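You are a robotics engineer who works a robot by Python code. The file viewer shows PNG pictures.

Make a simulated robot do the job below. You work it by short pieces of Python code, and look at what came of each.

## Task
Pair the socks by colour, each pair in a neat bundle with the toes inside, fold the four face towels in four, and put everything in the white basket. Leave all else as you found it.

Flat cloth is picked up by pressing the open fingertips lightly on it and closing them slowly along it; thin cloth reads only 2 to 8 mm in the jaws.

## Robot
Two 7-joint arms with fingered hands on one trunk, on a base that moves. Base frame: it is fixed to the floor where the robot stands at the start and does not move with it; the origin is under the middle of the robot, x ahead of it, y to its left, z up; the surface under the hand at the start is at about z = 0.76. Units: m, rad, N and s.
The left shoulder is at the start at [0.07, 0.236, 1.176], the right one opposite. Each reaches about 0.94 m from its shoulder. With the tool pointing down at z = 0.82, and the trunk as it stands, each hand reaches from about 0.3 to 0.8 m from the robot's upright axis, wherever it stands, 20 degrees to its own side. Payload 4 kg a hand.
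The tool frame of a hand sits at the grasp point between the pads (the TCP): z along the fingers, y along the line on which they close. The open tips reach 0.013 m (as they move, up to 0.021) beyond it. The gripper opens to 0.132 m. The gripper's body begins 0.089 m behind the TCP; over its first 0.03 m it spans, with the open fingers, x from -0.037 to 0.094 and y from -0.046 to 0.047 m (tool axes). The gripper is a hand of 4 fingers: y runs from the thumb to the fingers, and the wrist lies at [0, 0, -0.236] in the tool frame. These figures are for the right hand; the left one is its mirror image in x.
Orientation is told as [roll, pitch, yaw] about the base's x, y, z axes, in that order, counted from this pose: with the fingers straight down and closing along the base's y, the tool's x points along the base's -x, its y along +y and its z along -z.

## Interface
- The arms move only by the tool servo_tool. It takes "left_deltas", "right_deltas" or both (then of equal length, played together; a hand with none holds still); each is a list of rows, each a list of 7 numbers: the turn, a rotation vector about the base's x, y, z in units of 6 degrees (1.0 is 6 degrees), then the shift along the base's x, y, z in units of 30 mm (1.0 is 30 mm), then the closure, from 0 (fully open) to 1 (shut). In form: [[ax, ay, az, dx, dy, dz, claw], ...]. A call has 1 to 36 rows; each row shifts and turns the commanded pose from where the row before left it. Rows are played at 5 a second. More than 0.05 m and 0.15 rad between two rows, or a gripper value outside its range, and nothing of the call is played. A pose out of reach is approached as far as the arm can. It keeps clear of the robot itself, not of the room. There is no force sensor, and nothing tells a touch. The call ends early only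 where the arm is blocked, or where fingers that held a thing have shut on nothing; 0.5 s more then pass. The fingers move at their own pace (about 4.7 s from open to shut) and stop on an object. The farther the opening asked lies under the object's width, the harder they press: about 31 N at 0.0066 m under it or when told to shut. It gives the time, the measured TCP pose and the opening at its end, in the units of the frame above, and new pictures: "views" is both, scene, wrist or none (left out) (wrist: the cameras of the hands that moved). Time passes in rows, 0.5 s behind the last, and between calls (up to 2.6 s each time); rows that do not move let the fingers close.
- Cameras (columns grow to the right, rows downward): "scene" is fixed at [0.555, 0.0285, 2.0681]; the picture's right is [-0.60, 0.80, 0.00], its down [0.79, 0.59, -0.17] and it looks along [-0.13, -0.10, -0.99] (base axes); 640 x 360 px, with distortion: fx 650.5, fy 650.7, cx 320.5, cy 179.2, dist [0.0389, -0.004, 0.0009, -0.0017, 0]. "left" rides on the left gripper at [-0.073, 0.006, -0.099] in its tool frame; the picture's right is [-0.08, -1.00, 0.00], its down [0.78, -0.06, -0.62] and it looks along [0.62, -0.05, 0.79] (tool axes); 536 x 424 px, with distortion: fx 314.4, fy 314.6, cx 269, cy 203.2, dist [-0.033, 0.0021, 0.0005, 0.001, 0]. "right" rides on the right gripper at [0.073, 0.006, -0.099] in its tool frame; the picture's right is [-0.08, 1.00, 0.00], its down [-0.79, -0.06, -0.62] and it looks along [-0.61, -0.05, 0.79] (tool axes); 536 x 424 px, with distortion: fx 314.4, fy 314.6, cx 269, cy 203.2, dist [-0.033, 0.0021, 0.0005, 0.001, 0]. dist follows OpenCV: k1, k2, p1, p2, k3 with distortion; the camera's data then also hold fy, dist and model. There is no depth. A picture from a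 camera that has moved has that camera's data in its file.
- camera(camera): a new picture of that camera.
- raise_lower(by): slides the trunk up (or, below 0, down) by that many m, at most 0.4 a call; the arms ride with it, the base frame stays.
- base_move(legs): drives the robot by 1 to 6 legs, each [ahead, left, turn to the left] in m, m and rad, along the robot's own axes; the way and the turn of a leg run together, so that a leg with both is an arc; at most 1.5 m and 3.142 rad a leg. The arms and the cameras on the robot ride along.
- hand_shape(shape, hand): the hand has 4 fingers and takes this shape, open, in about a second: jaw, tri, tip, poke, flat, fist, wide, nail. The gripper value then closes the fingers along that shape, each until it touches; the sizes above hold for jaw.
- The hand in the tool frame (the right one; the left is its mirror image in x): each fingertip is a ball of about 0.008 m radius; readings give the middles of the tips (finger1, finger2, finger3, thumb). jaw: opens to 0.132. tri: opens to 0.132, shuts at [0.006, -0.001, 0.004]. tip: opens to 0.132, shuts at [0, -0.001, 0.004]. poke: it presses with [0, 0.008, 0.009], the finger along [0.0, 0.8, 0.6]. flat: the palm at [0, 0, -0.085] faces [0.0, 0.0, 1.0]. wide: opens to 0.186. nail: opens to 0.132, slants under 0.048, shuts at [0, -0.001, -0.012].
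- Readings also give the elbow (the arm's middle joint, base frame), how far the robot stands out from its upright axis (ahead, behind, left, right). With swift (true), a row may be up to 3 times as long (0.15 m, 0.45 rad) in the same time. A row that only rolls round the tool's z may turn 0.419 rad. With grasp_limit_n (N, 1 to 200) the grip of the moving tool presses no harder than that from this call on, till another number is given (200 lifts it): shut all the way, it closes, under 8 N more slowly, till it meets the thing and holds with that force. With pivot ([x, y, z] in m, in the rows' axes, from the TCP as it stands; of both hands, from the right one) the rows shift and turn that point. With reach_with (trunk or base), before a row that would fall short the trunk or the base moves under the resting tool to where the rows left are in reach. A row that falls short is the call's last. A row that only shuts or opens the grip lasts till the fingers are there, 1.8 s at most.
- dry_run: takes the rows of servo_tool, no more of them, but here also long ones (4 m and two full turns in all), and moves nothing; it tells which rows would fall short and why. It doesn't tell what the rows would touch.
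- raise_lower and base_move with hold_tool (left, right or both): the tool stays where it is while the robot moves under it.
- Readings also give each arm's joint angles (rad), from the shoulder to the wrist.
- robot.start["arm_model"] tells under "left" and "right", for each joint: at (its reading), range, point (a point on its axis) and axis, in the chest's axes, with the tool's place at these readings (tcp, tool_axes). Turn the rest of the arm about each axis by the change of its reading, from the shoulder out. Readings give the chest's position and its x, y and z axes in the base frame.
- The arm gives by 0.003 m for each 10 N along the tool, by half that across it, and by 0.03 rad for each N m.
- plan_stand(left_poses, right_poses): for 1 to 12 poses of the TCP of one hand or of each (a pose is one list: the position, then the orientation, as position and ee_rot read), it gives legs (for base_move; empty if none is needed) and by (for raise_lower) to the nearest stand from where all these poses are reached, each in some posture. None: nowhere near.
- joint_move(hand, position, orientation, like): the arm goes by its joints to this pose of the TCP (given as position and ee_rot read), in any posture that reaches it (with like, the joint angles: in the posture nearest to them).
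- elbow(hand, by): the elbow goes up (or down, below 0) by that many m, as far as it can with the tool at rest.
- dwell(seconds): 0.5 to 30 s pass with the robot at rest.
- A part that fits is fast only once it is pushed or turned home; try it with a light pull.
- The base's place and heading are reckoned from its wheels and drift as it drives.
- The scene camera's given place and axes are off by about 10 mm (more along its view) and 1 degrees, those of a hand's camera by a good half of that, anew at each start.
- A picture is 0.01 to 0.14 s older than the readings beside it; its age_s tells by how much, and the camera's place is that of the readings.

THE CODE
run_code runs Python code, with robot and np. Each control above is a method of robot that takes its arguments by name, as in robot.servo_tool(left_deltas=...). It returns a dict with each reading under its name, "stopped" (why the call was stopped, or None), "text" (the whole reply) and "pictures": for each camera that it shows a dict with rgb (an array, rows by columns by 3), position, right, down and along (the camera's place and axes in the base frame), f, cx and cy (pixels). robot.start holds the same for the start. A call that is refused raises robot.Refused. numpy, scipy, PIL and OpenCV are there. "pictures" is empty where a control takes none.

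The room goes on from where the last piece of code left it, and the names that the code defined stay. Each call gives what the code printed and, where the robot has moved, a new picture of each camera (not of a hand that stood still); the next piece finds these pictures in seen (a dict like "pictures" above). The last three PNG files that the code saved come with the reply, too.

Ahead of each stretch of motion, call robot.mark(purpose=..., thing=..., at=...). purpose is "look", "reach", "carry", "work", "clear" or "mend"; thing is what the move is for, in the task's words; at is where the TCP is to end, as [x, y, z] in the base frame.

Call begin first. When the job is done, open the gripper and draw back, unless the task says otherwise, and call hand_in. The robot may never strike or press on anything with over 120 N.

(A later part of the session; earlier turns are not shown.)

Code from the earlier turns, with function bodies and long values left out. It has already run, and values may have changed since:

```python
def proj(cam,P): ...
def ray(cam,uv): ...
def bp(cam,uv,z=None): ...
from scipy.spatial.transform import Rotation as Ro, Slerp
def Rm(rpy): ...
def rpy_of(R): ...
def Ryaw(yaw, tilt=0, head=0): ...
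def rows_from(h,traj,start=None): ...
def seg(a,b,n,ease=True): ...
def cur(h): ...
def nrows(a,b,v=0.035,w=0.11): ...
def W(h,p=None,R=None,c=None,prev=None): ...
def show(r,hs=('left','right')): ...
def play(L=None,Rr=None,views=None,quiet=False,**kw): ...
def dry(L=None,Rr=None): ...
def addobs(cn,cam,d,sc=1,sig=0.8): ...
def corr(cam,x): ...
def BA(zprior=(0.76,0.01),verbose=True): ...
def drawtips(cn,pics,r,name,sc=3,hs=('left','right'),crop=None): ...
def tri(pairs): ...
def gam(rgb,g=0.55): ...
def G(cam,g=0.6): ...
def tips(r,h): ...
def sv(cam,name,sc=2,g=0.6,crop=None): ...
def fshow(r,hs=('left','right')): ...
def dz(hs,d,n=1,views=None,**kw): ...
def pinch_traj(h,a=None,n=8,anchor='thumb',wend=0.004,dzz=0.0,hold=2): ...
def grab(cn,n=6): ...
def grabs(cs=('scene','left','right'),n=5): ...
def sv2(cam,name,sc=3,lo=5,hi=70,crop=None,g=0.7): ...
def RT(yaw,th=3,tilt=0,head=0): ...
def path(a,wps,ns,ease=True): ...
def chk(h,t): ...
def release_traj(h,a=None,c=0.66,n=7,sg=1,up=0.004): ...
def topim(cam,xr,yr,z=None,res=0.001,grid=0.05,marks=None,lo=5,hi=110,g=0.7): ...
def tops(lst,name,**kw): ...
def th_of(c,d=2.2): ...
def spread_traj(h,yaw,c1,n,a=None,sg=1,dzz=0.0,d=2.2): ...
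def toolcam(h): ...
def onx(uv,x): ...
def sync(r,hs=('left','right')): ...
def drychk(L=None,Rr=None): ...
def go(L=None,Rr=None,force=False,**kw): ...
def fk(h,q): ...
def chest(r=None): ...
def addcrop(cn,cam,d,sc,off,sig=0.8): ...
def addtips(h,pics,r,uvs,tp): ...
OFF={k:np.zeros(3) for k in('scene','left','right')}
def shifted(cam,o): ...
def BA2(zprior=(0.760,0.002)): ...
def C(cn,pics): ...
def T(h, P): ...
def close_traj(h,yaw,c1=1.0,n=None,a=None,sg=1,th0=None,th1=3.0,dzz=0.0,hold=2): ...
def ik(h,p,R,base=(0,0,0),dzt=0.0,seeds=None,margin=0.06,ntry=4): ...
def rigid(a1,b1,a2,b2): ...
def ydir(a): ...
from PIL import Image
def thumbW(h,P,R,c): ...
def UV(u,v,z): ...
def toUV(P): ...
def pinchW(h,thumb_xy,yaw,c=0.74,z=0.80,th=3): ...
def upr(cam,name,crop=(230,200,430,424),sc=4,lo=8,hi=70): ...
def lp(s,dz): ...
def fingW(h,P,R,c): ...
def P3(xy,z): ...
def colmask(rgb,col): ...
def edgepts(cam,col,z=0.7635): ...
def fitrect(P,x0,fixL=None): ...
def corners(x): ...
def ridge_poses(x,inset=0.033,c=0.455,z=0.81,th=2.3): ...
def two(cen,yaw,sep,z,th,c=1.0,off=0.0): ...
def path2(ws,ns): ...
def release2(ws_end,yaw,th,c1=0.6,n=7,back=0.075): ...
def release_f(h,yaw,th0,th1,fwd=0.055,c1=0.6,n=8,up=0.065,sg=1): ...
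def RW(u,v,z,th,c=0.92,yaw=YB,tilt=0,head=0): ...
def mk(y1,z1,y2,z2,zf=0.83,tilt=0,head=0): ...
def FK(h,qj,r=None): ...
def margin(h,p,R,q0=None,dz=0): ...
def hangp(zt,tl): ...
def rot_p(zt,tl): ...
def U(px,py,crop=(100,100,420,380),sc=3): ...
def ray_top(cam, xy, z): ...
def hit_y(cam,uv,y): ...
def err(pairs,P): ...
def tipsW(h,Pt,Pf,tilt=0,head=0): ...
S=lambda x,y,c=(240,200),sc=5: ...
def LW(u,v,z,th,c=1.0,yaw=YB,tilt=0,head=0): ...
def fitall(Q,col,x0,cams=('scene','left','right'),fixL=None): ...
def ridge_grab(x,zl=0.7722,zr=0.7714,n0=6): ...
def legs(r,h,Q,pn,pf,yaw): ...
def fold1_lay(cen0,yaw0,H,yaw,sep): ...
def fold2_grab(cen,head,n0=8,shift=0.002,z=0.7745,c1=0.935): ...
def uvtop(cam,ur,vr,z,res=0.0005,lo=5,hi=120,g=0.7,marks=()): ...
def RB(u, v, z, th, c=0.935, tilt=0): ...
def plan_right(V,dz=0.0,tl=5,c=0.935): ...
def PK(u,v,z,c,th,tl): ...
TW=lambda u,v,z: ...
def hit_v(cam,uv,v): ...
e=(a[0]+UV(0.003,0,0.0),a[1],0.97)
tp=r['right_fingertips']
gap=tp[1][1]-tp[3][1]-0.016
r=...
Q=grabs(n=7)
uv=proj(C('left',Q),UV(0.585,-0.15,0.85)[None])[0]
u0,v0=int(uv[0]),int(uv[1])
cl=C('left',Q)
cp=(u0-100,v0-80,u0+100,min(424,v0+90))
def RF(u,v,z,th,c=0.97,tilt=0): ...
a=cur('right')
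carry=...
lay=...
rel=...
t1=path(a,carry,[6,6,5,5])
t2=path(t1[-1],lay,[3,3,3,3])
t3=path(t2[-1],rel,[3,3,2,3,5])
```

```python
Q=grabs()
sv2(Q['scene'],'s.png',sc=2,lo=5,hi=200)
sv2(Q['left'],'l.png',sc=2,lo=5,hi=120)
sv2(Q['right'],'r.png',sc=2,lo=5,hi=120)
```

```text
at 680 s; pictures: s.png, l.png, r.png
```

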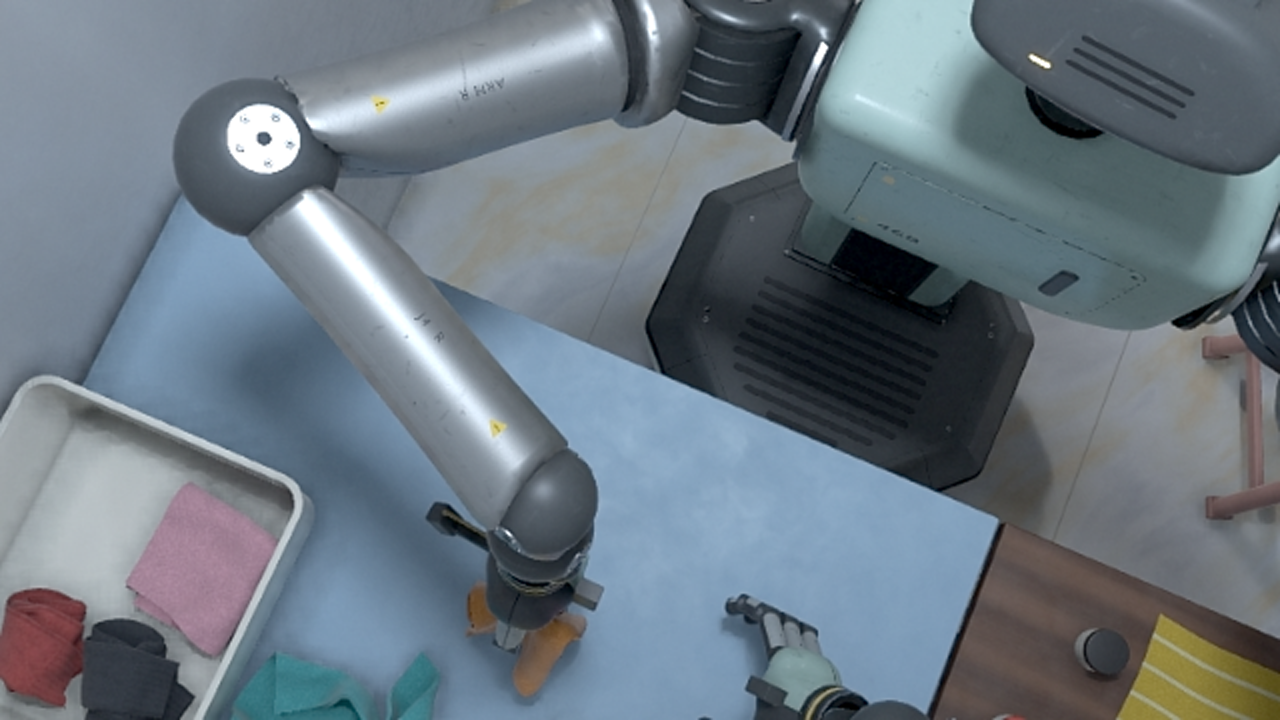

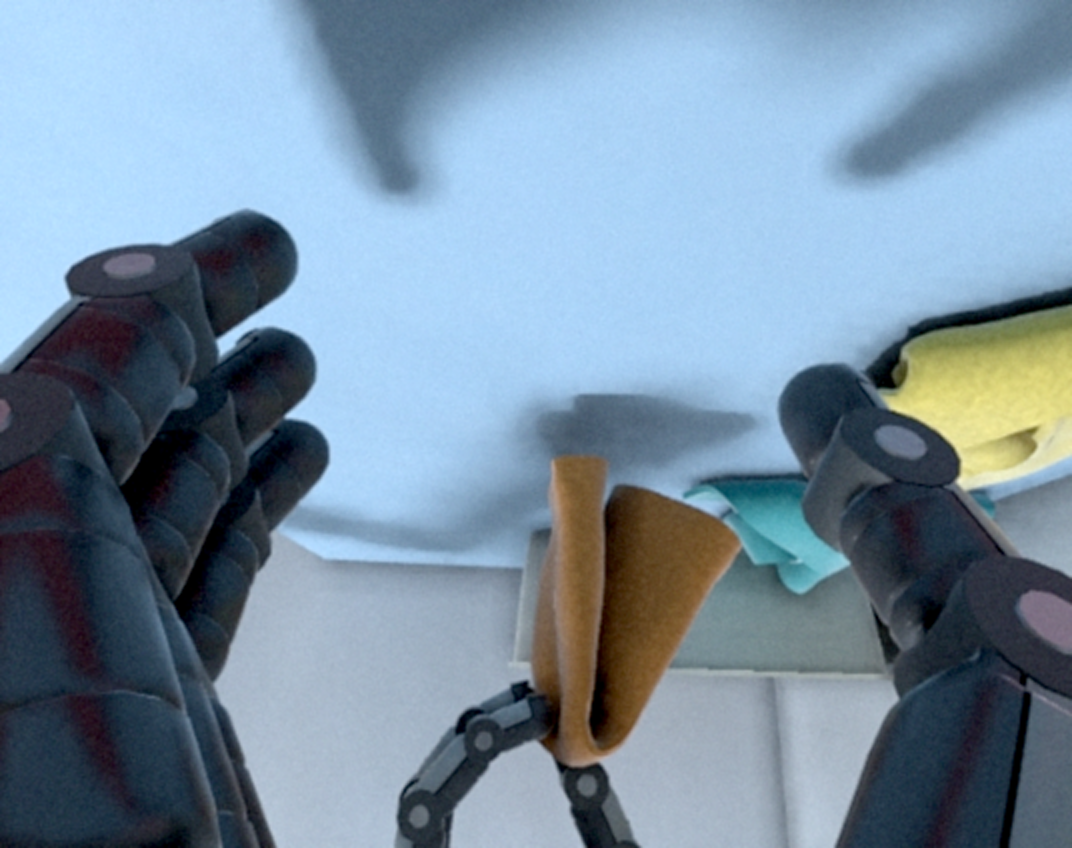

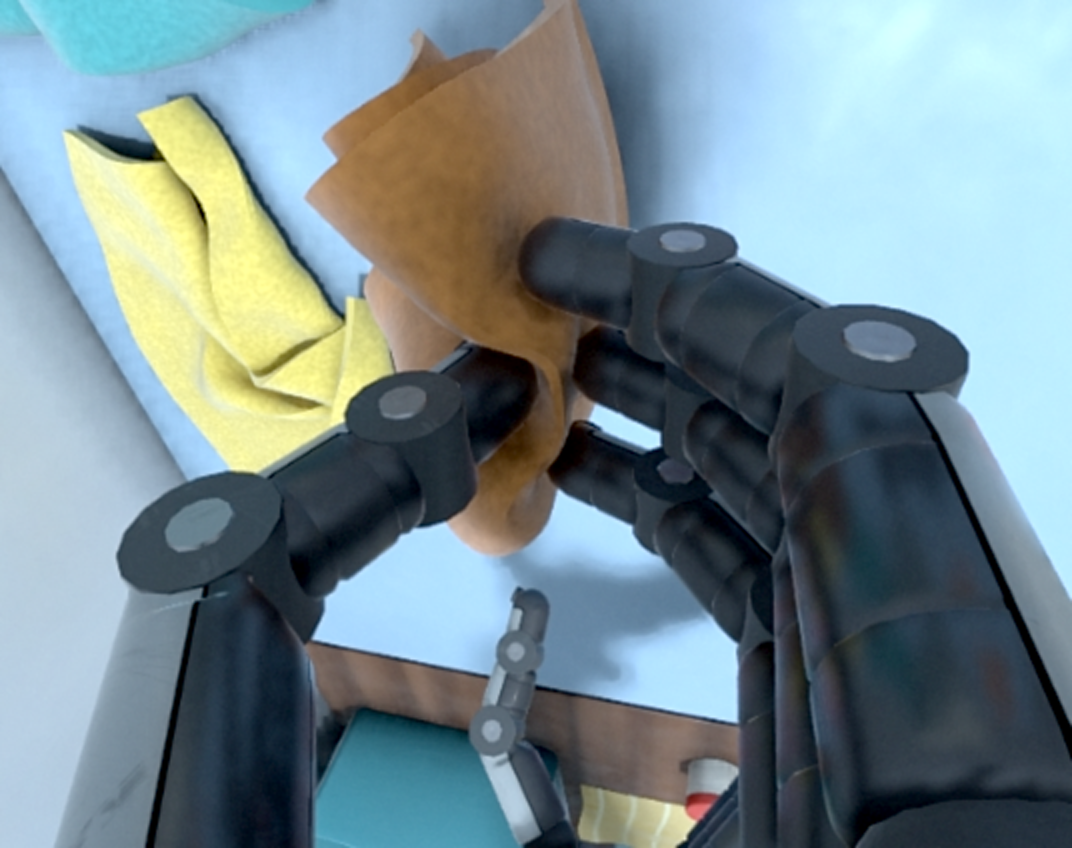

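```python
robot.mark(purpose='carry',thing='orange face towel',at=[float(x) for x in carry[-1][0]])
t=path(cur('right'),carry,[6,6,5,5])
r=go(None,t)
print(r['text'][-900:])
Q=grabs(('scene','right'))
sv2(Q['scene'],'s.png',sc=3,lo=5,hi=200,crop=(0,100,300,360))
sv2(Q['right'],'r.png',sc=2,lo=5,hi=120)
```

```text
right pos [0.8668, -0.3981, 0.9049] err [0.0031 0.004  0.0019] rot [-22.6  14.6 103.6] w 0.0058 elb [0.448, -0.381, 1.225]
t 685.4 stopped None chest [0.0649, 0.0513, 1.1705]
right tips(tool mm) [[5.7, 2.7], [15.2, 6.3], [8.1, 3.5], [-8.4, 0.8]] tipz [0.8981 0.8856 0.8849 0.8993]
ertips: [[-0.0234, 0.0543, 0.0054], [-0.0004, 0.0541, 0.006], [0.0225, 0.0539, 0.0063], [-0.0003, -0.0553, 0.0036]]
left_joint angles: [1.682, 0.522, -1.95, 1.85, -0.73, 0.126, -0.22]
left_elbow: [0.3433, 0.515, 1.1939]
right_position: [0.8668, -0.3981, 0.9049]
right_ee_rot: [-0.395, 0.255, 1.808]
right_gripper_width: 0.0058
right_shape: jaw
right_fingertips: [[0.0228, 0.0057, 0.0027], [0.0, 0.0152, 0.0063], [-0.0234, 0.0081, 0.0035], [-0.0001, -0.0084, 0.0008]]
right_joint angles: [1.909, 0.995, -2.161, 1.047, -1.007, 0.038, -1.527]
right_elbow: [0.448, -0.381, 1.225]
right joints allow a turn about the tool's z of: [4.887, -1.571]
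trunk travel left (down, up): [-0.651, 0.289]
robot x, y, heading: [0.0616, 0.0544, 0.239]
stands out: [0.72, 0.29, 0.46, 0.69]
chest position: [0.0649, 0.0513, 1.1705]
chest axes: [[0.9716, 0.2366, -0.0039], [-0.2366, 0.9716, 0.0014], [0.0041, -0.0004, 1.0]]
at 688 s; pictures: scene, right, s.png, r.png
```

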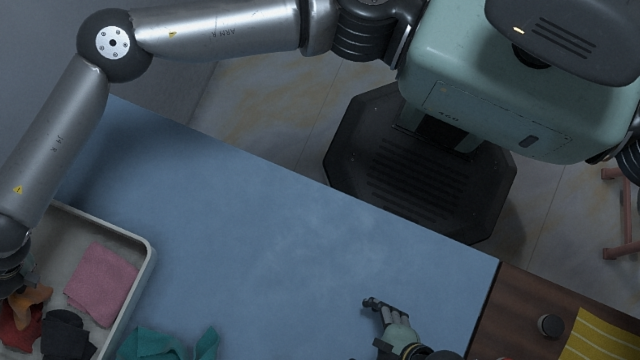

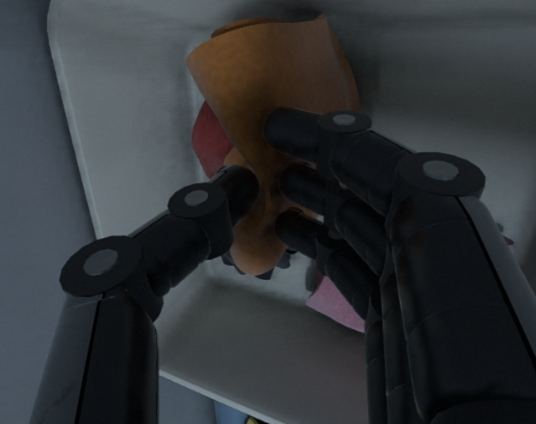

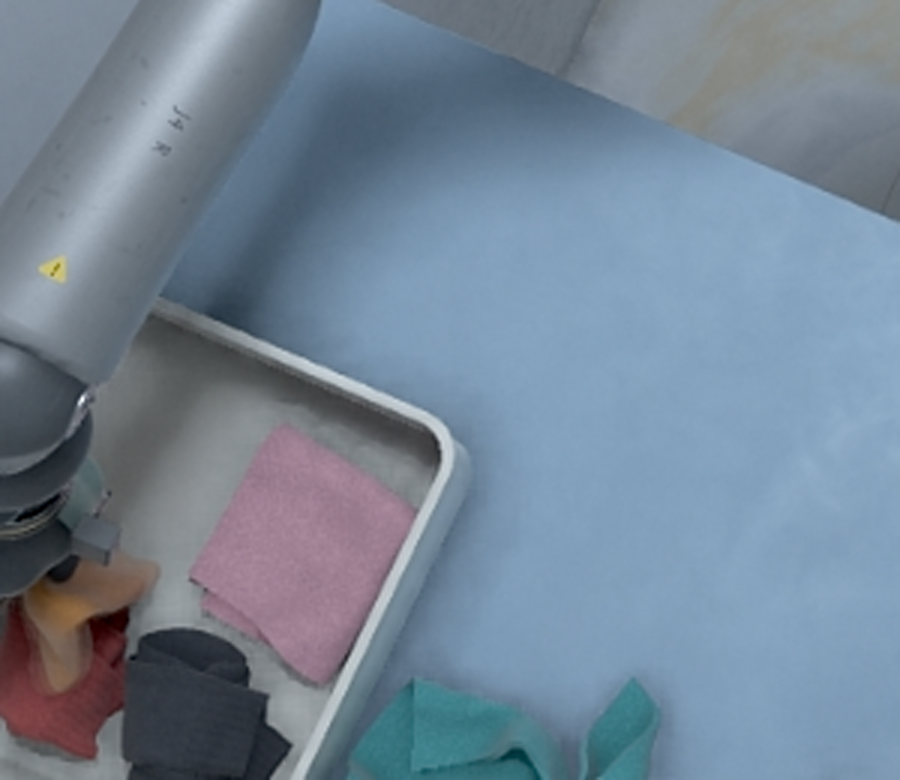

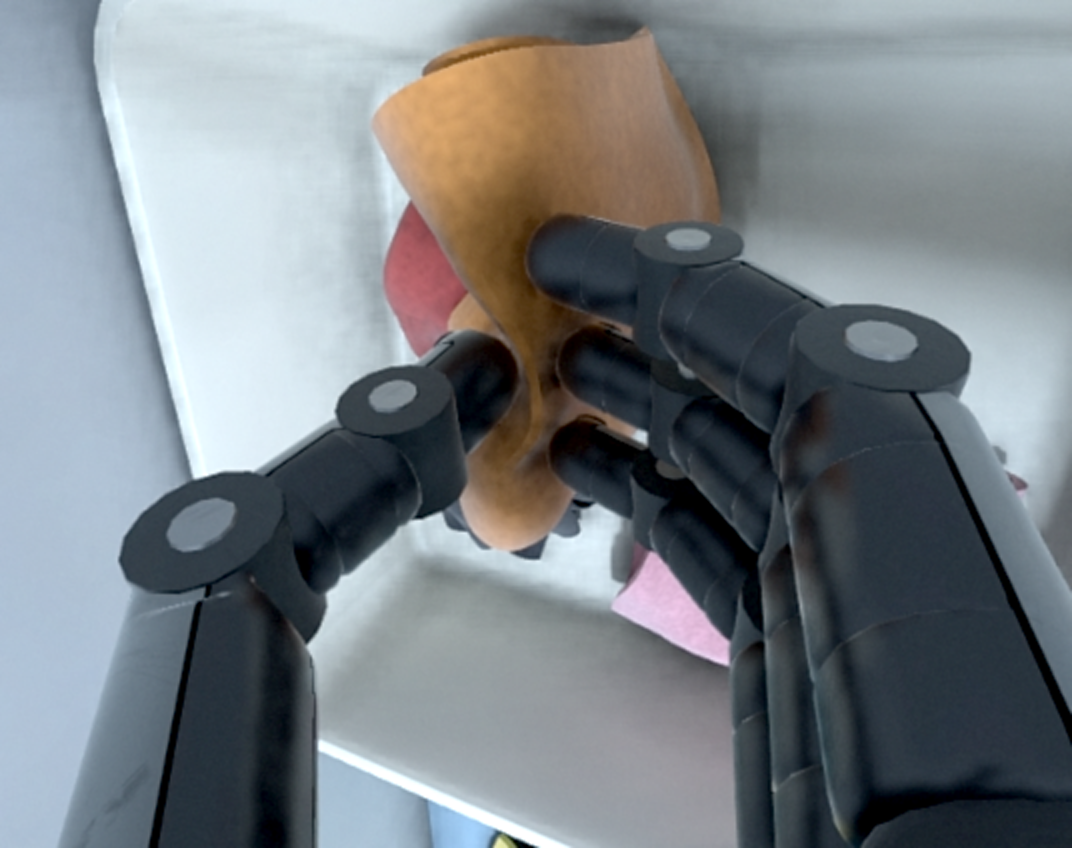

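```python
robot.mark(purpose='carry',thing='orange face towel',at=[float(x) for x in lay[-1][0]])
t=path(cur('right'),lay,[3,3,3,4])
r=go(None,t)
Q=grabs(('scene','right'))
sv2(Q['scene'],'s.png',sc=3,lo=5,hi=200,crop=(0,100,300,360))
sv2(Q['right'],'r.png',sc=2,lo=5,hi=120)
print(r['text'][-200:])
```

```text
right pos [0.7928, -0.4244, 0.8113] err [0.003  0.0037 0.0013] rot [ -6.6  14.9 103.5] w 0.0034 elb [0.4621, -0.3701, 1.1901]
t 690.7 stopped None chest [0.065, 0.0514, 1.1701]
right tips(tool mm) [[9.4, 5.5], [12.1, 6.7], [10.9, 5.9], [-11.1, 3.9]] tipz [0.8029 0.7956 0.7907 0.8007]
 heading: [0.0616, 0.0544, 0.239]
stands out: [0.66, 0.29, 0.46, 0.7]
chest position: [0.065, 0.0514, 1.1701]
chest axes: [[0.9716, 0.2365, -0.0041], [-0.2365, 0.9716, 0.0013], [0.0042, -0.0003, 1.0]]
at 691 s; pictures: scene, right, s.png, r.png
```

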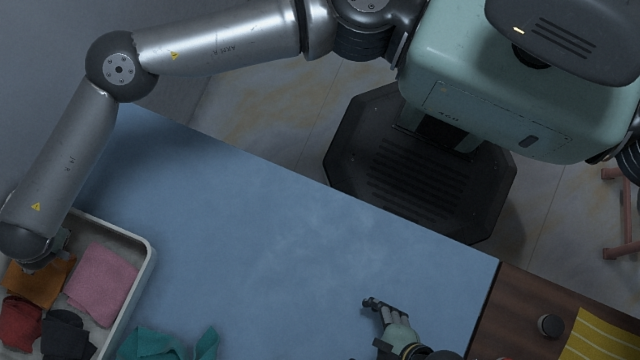

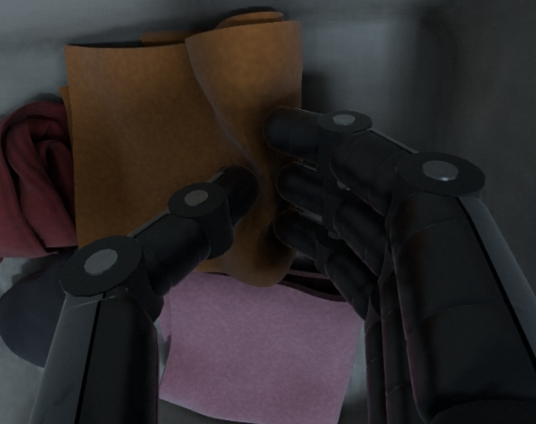

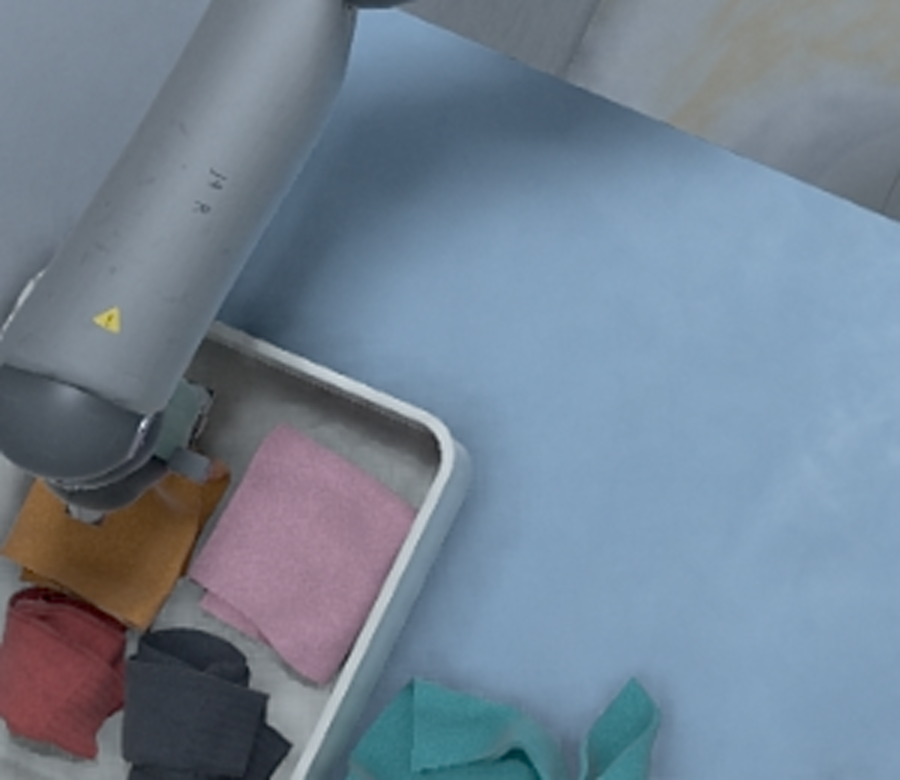

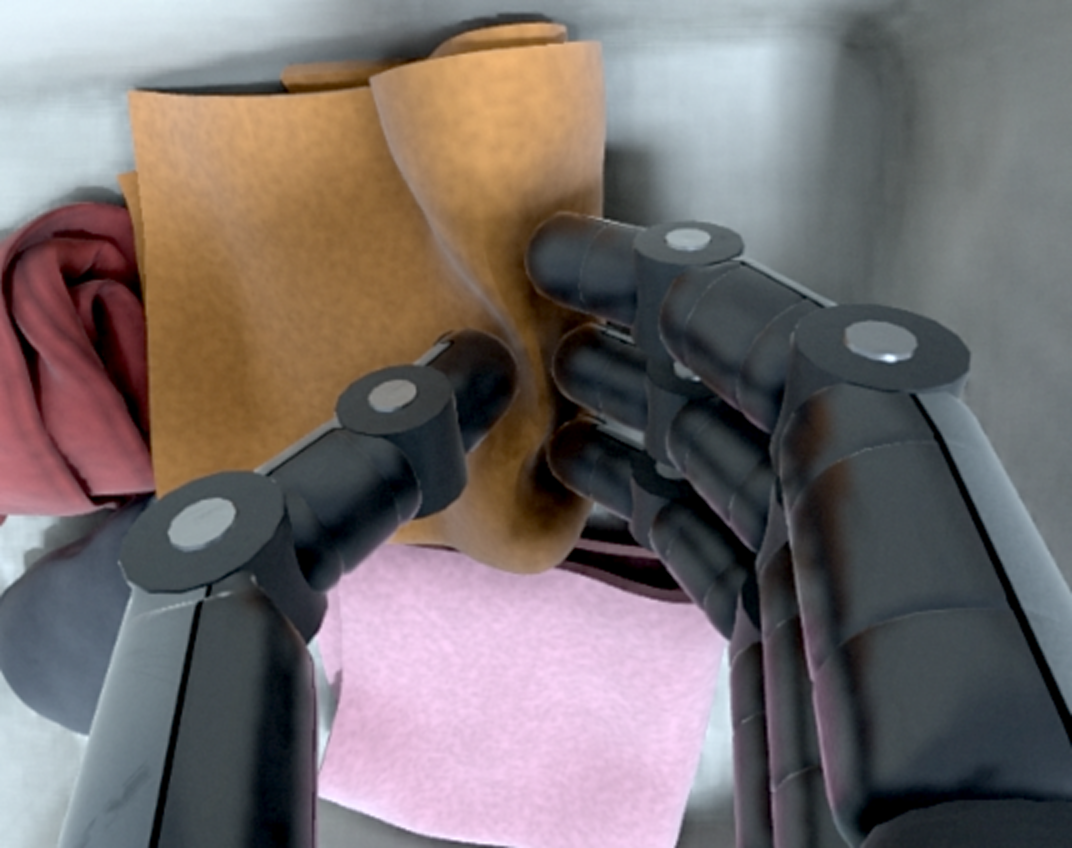

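```python
w=[RF(0.657,-0.606,0.799,2,0.97,15),RF(0.658,-0.606,0.801,3,0.80,15),RF(0.66,-0.606,0.812,3,0.73,15),RF(0.667,-0.60,0.855,0,0.70,15),RF(0.68,-0.585,0.90,-3,0.5,12)]
t=path(cur('right'),w,[3,5,3,3,4])
robot.mark(purpose='clear',thing='orange face towel',at=[float(x) for x in w[-1][0]])
r=go(None,t)
Q=grabs(('scene','right'))
sv2(Q['scene'],'s.png',sc=3,lo=5,hi=200,crop=(0,100,300,360))
sv2(Q['right'],'r.png',sc=2,lo=5,hi=120)
print(r['text'][-200:])
```

```text
right pos [0.8011, -0.401, 0.8994] err [0.0036 0.0036 0.0014] rot [ -3.9  11.7 103.4] w 0.0588 elb [0.477, -0.34, 1.2268]
t 694.9 stopped None chest [0.065, 0.0514, 1.1701]
right tips(tool mm) [[38.1, 5.9], [38.1, 4.9], [37.6, 5.2], [-38.2, 3.9]] tipz [0.8877 0.8841 0.8792 0.8902]
heading: [0.0616, 0.0544, 0.239]
stands out: [0.69, 0.29, 0.46, 0.68]
chest position: [0.065, 0.0514, 1.1701]
chest axes: [[0.9716, 0.2365, -0.0041], [-0.2365, 0.9716, 0.0012], [0.0043, -0.0002, 1.0]]
at 695 s; pictures: scene, right, s.png, r.png
```

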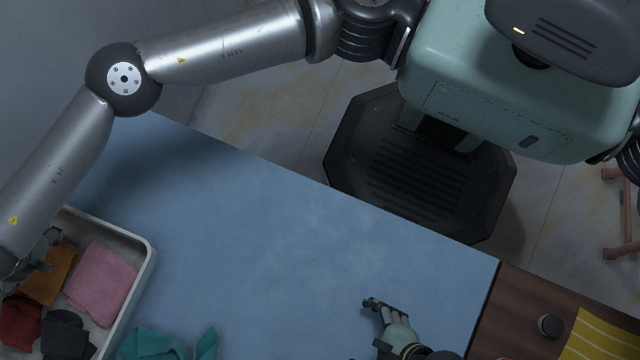

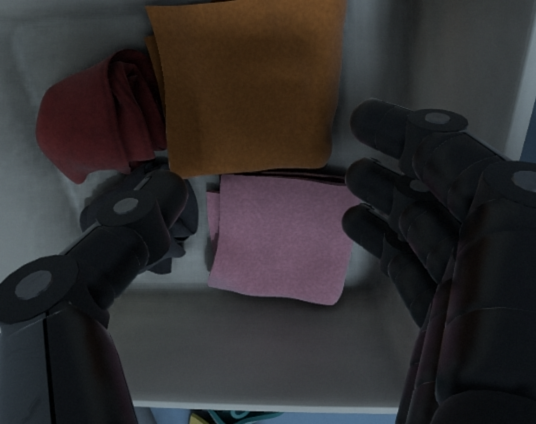

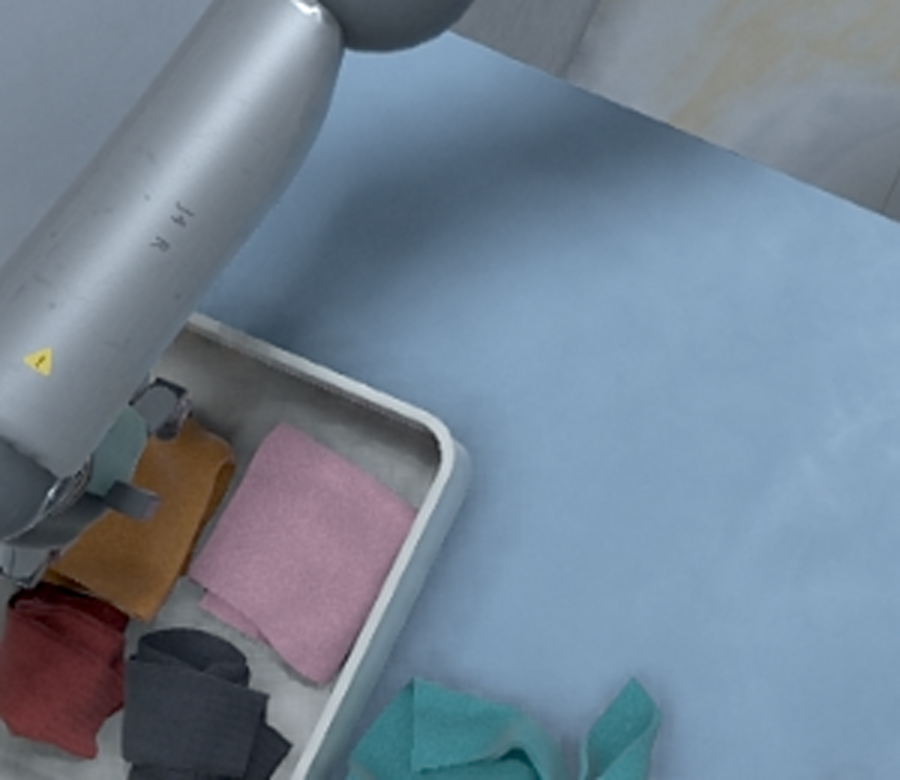

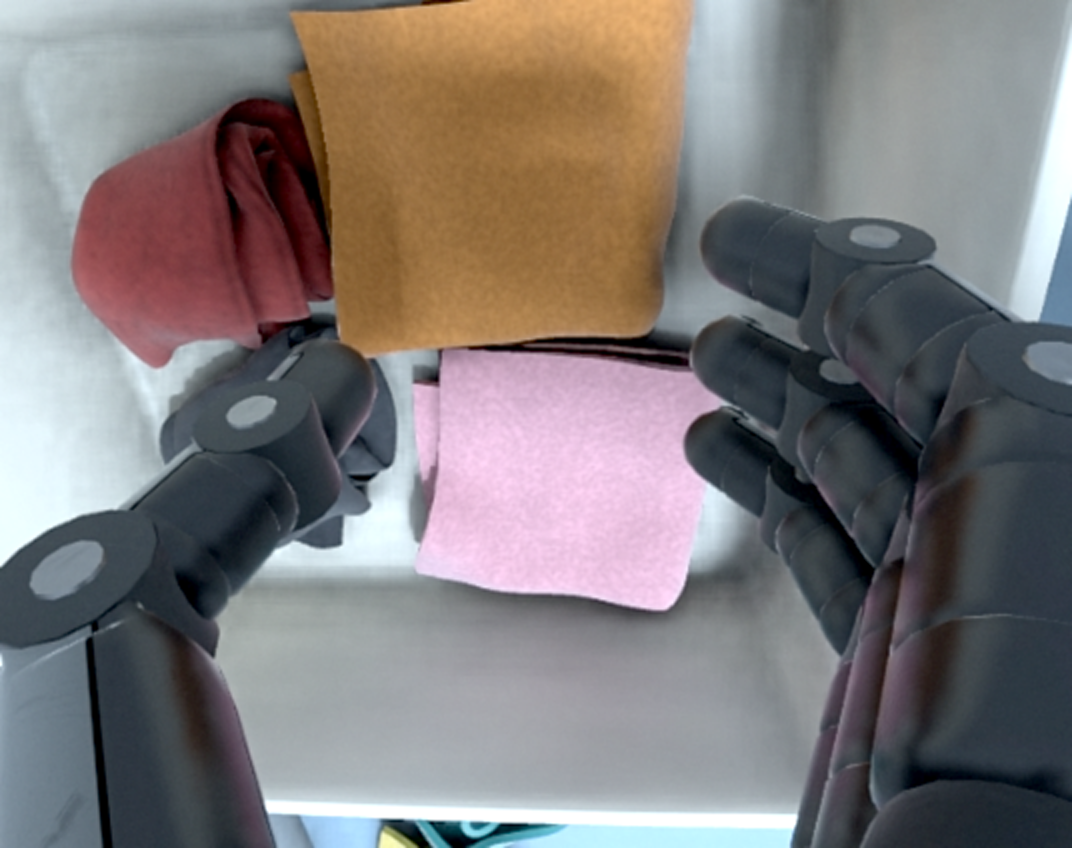

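```python
w=[RW(0.69,-0.50,0.945,-2,0.52,yaw=85,tilt=6,head=-76.5),RW(0.67,-0.29,0.93,0,0.58,yaw=25)]
t=path(cur('right'),w,[5,10])
robot.mark(purpose='reach',thing='teal face towel',at=[float(x) for x in w[-1][0]])
r=go(None,t)
Q=grabs()
sv2(Q['scene'],'s.png',sc=3,lo=5,hi=200,crop=(0,100,400,360))
sv2(Q['right'],'r.png',sc=2,lo=5,hi=120)
sv2(Q['left'],'l.png',sc=2,lo=5,hi=120)
print(r['text'][-200:])
```

```text
right pos [0.722, -0.1159, 0.9291] err [0.0031 0.0042 0.0011] rot [-0.7 -0.2 25.1] w 0.0547 elb [0.4869, -0.2851, 1.2909]
t 698.9 stopped None chest [0.0649, 0.0522, 1.1708]
right tips(tool mm) [[35.8, 5.5], [36.1, 6.5], [35.6, 5.7], [-36.7, 3.8]] tipz [0.9151 0.9142 0.915  0.9177]
heading: [0.0616, 0.0544, 0.239]
stands out: [0.66, 0.29, 0.46, 0.51]
chest position: [0.0649, 0.0522, 1.1708]
chest axes: [[0.9716, 0.2366, -0.0041], [-0.2366, 0.9716, 0.0006], [0.0041, 0.0004, 1.0]]
at 699 s; pictures: scene, right, s.png, r.png, l.png
```

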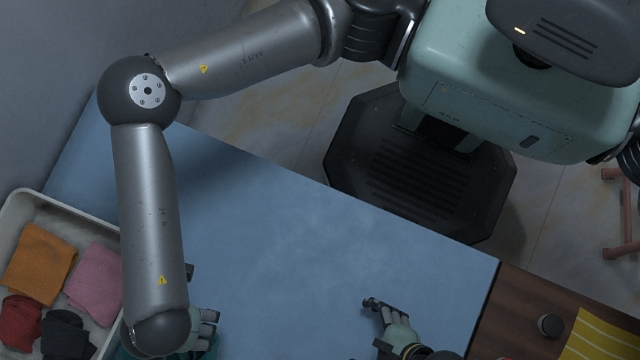

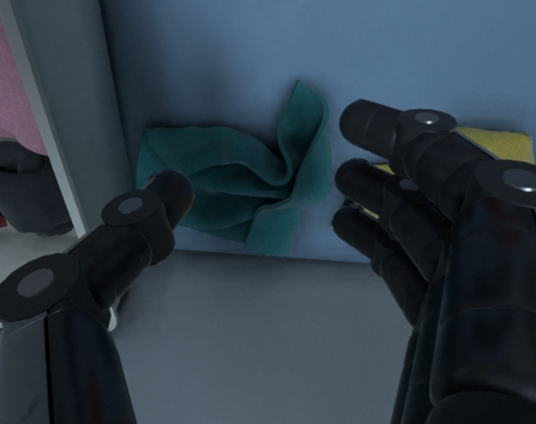

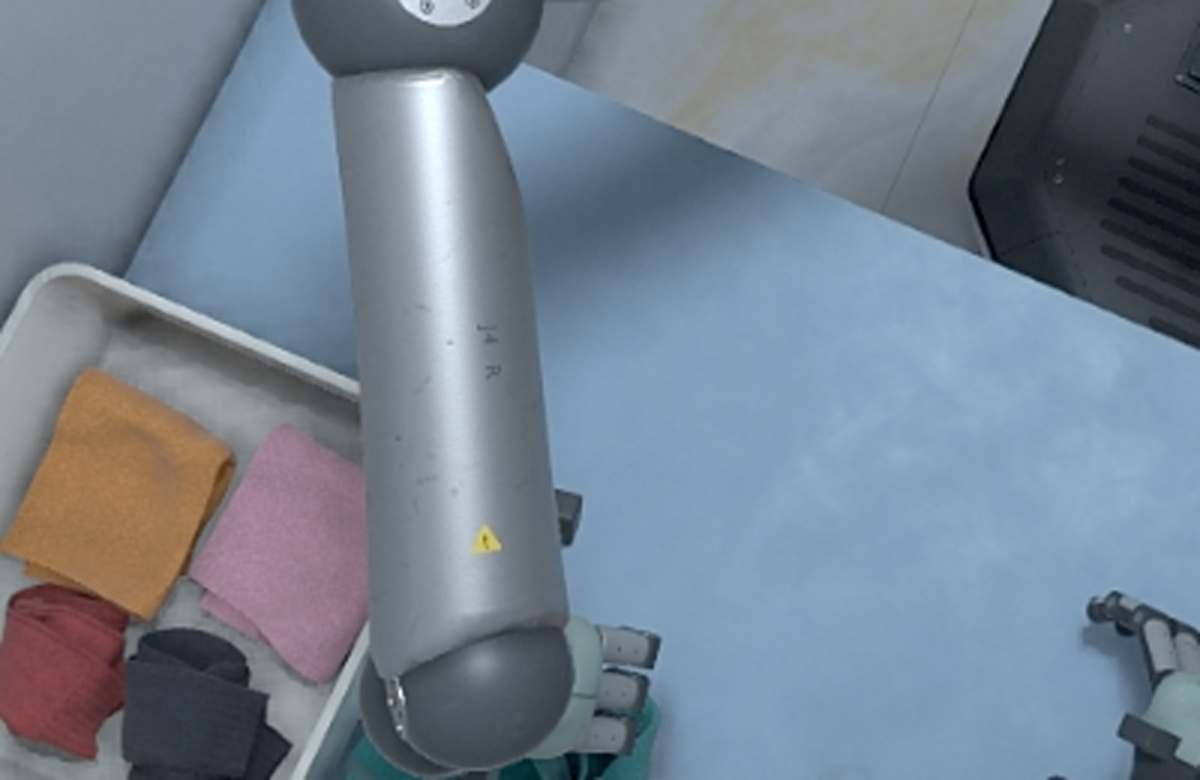

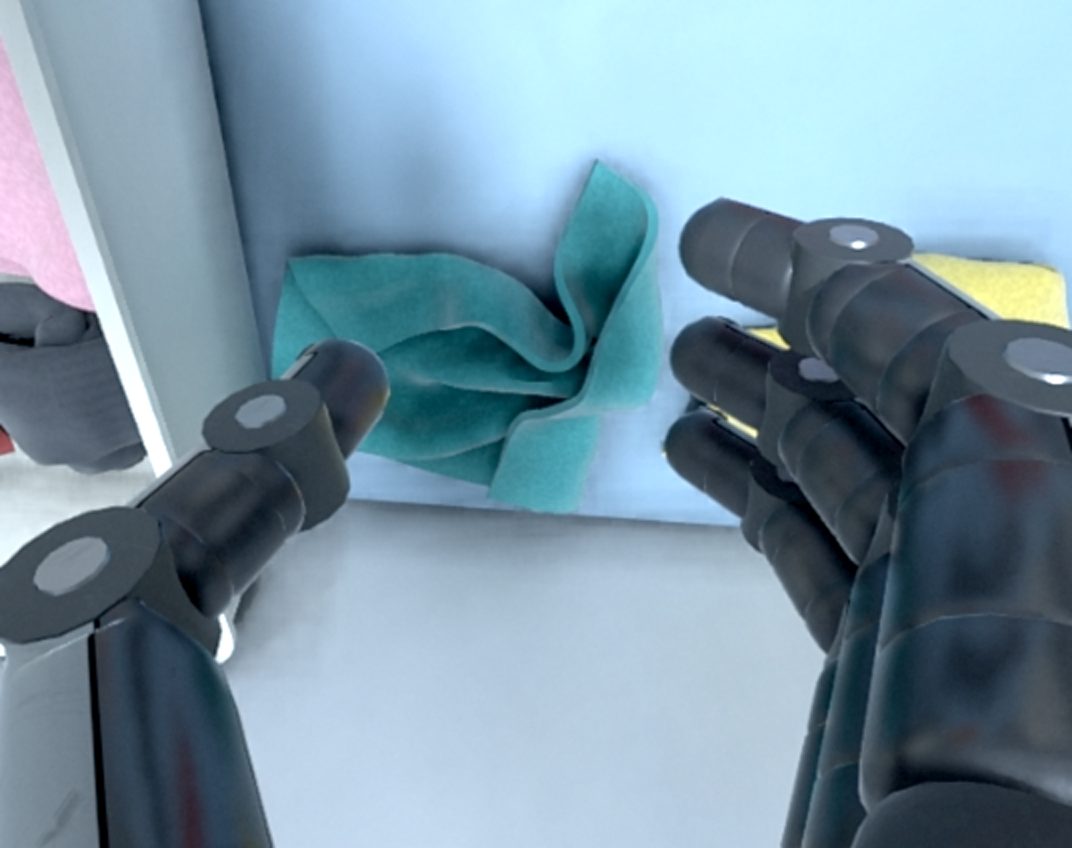

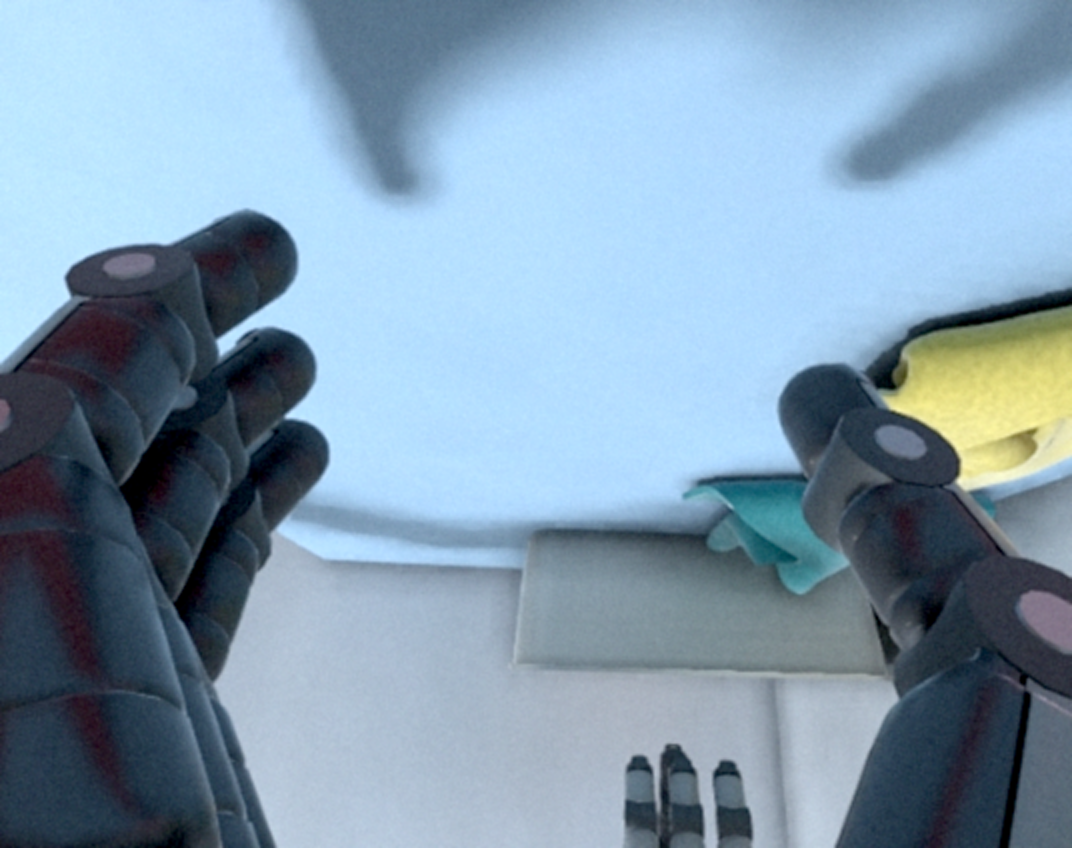

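```python
QT1=Q
sv2(Q['right'],'r.png',sc=5,lo=5,hi=80,crop=(120,60,350,280))
sv2(Q['left'],'l.png',sc=8,lo=5,hi=120,crop=(330,220,460,320))
Image.fromarray(uvtop(C('right',Q),(0.62,0.90),(-0.45,-0.15),0.775,res=0.0003,hi=80)).save('t.png')
```

```text
at 699 s; pictures: r.png, l.png, t.png
```

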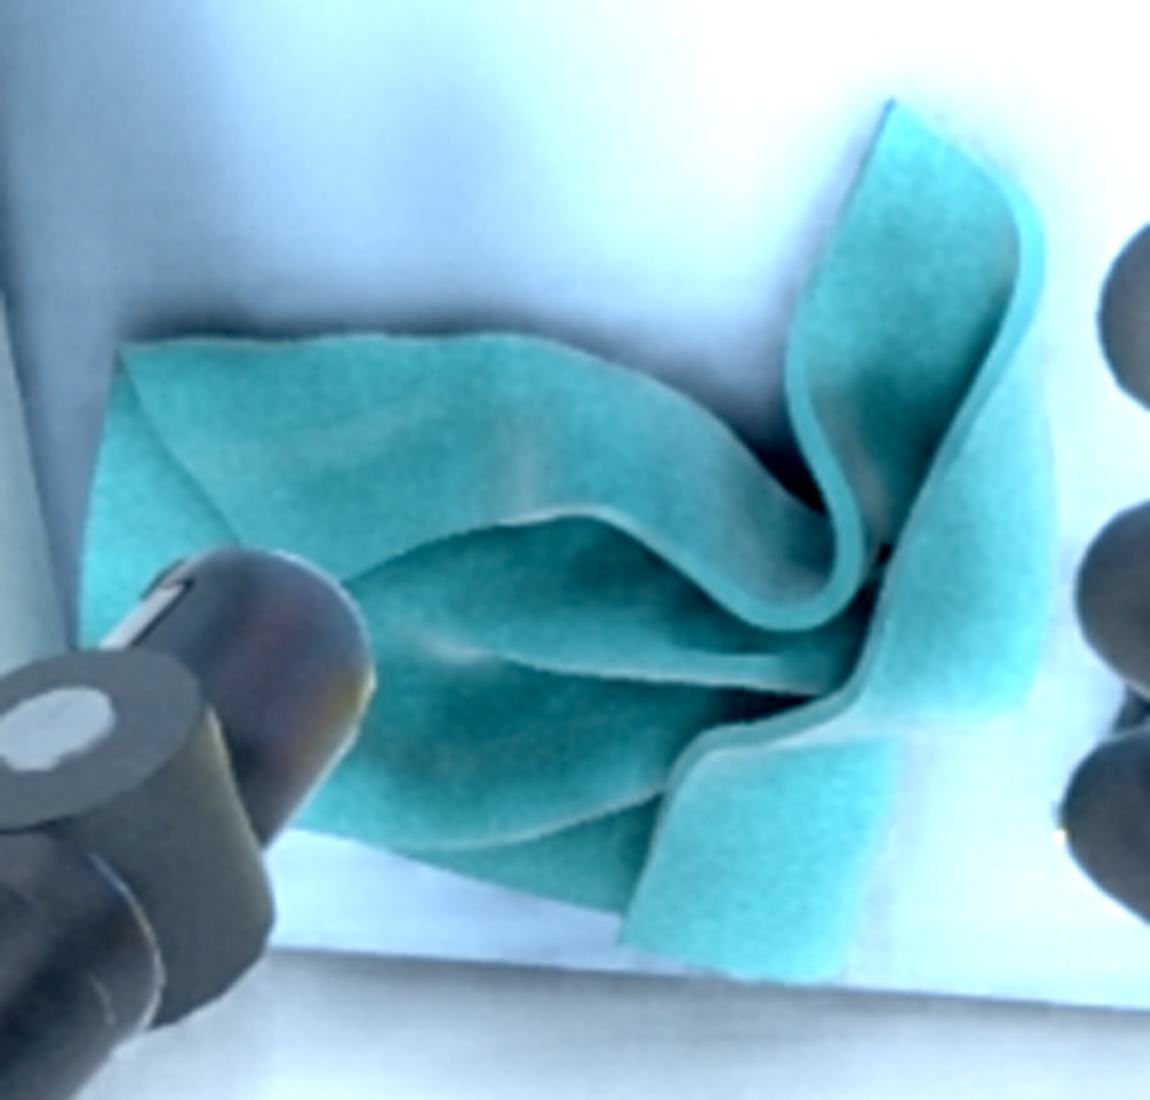

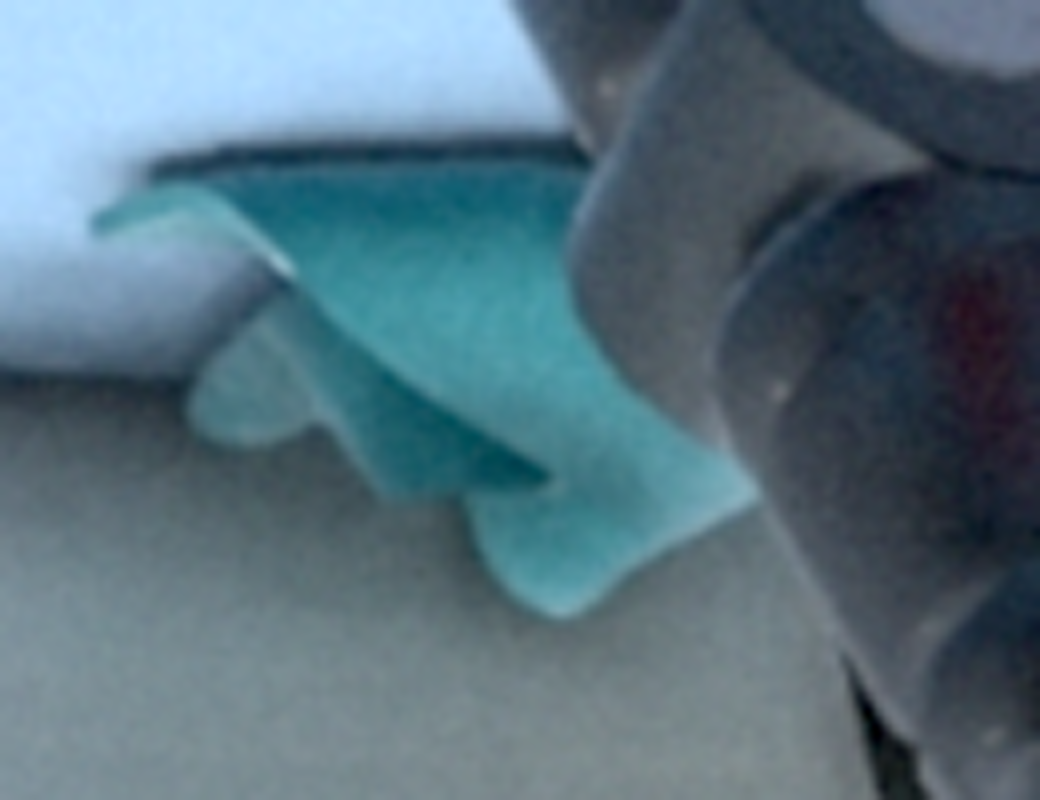

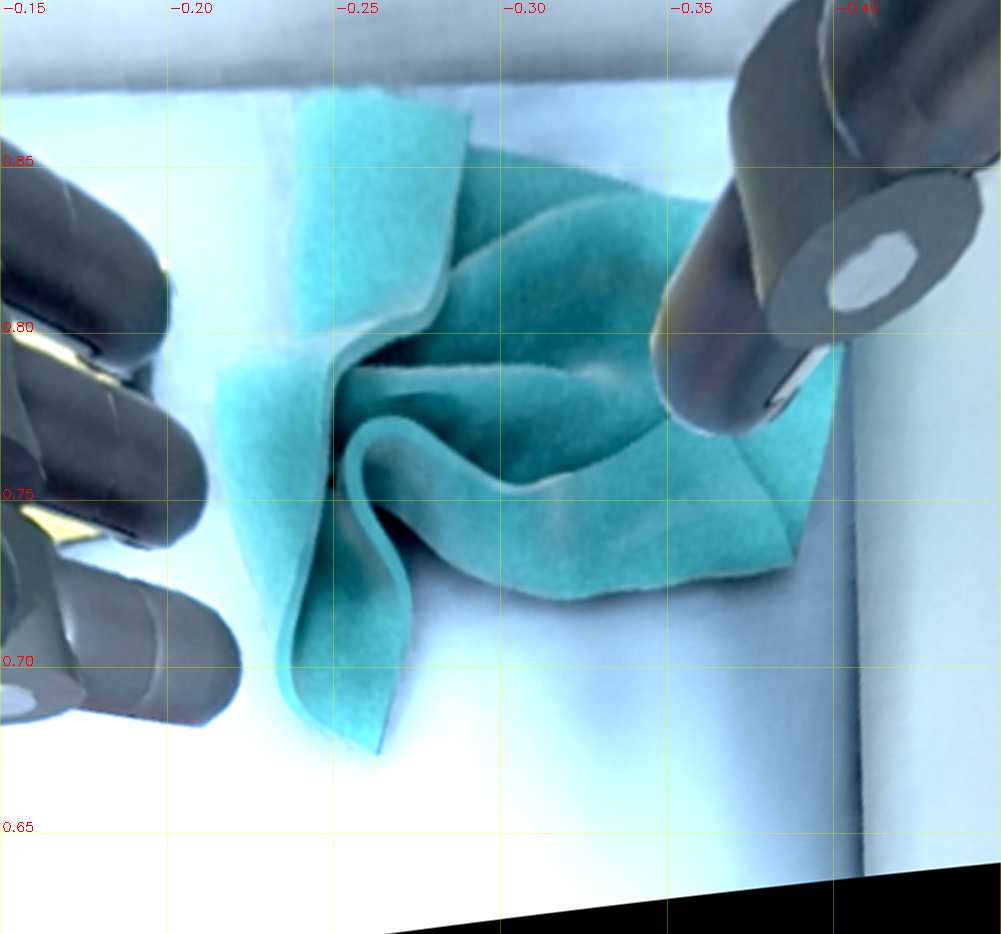

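```python
cr,cl=C('right',Q),C('left',Q)
def R5(x,y): return (120+x/5-0.5,60+y/5-0.5)
def L8(x,y): return (330+x/8-0.5,220+y/8-0.5)
prs=[(cr,R5(893,98)),(cl,L8(92,228))]
A=tri(prs); print('A',A.round(4),toUV(A).round(4),[np.round(proj(c,A)-np.array(p),1) for c,p in prs])
# edge AC profile in left view; intersect with v planes
for nm,p,v in (('AC1',(200,205),-0.238),('AC2',(290,280),-0.237),('AC3',(400,380),-0.242),('AC4',(550,478),-0.247),('top',(565,615),-0.25),('ABloop',(390,498),-0.265),('fold',(190,400),-0.385)):
    print(nm,hit_v(cl,L8(*p),v))
for nm,p in (('A',(893,98)),('AC1',(1020,210)),('AC2',(1020,310)),('AB1',(797,370)),('mid',(915,250)),('mid2',(900,380))):
    print(nm,[toUV(bp(cr,[R5(*p)],z)[0]).round(4) for z in (0.765,0.775,0.785)])
```

```text
A [ 0.7203 -0.0961  0.7682] [ 0.6779 -0.2616] [array([0.2, 3.5]), array([-2.1, -0.6])]
AC1 [ 0.6906 -0.238   0.7704]
AC2 [ 0.7034 -0.237   0.7815]
AC3 [ 0.7213 -0.242   0.7947]
AC4 [ 0.7456 -0.247   0.8073]
top [ 0.7472 -0.25    0.8271]
ABloop [ 0.7277 -0.265   0.8087]
fold [ 0.736  -0.385   0.7721]
A [array([ 0.6761, -0.2618]), array([ 0.6734, -0.2631]), array([ 0.6707, -0.2644])]
AC1 [array([ 0.6916, -0.2371]), array([ 0.6882, -0.2393]), array([ 0.6849, -0.2415])]
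AC2 [array([ 0.7091, -0.233 ]), array([ 0.7051, -0.2354]), array([ 0.7011, -0.2377])]
AB1 [array([ 0.7254, -0.2703]), array([ 0.7208, -0.2712]), array([ 0.7162, -0.2722])]
mid [array([ 0.7007, -0.2534]), array([ 0.6971, -0.255 ]), array([ 0.6934, -0.2566])]
mid2 [array([ 0.725 , -0.2515]), array([ 0.7204, -0.2531]), array([ 0.7158, -0.2548])]
at 699 s; pictures: none, as the robot has not moved
```

```python
Pt=UV(0.707,-0.2555,0.7722); Pf=UV(0.659,-0.2635,0.7690)
g=tipsW('right',Pt,Pf); print(g[2],Ro.from_matrix(g[1]).as_euler('xyz',degrees=True), toUV(g[0]),g[0][2])
pre=(g[0]+np.array([0,0,0.045]),g[1],g[2])
t=seg(cur('right'),pre,12)
robot.mark(purpose='reach',thing='teal face towel corner',at=[float(x) for x in g[0]])
r=go(None,t)
Q=grabs(('right','left'))
cr=C('right',Q); im=cr['rgb'].copy()
sv2(Q['right'],'r.png',sc=2,lo=5,hi=100)
Image.fromarray(uvtop(cr,(0.62,0.80),(-0.34,-0.16),0.768,res=0.0002,hi=80,marks=[toUV(Pt),toUV(Pf)])).save('t.png')
```

```text
0.7669151356574991 [-179.58743662    0.          -67.03767779] [ 0.68265112 -0.25555016] 0.7723698228282042
Traceback (most recent call last):
  File "code244", line 6, in <module>
    r=go(None,t)
  File "code31", line 21, in go
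    if a>lim[0] or b>lim[1]: raise Exception(f'row too long {h} {a} {b}')
                             ^^^^^^^^^^^^^^^^^^^^^^^^^^^^^^^^^^^^^^^^^^^^
Exception: row too long right 0.012 0.163
at 699 s; pictures: none, as the robot has not moved
```

```python
t=seg(cur('right'),pre,14)
r=go(None,t)
Q=grabs(('right','left'))
cr=C('right',Q); im=cr['rgb'].copy()
sv2(Q['right'],'r.png',sc=2,lo=5,hi=100)
Image.fromarray(uvtop(cr,(0.62,0.80),(-0.34,-0.16),0.768,res=0.0002,hi=80,marks=[toUV(Pt),toUV(Pf)])).save('t.png')
```

```text
right pos [0.7257, -0.0853, 0.8191] err [0.0023 0.0038 0.0017] rot [ -1.1  -0.5 113. ] w 0.0309 elb [0.5109, -0.266, 1.2319]
t 702.2 stopped None chest [0.0649, 0.0524, 1.1708]
right tips(tool mm) [[23.7, 4.9], [23.6, 4.4], [23.9, 5.0], [-23.1, 2.8]] tipz [0.8055 0.8063 0.8059 0.8087]
at 702 s; pictures: scene, right, r.png, t.png
```

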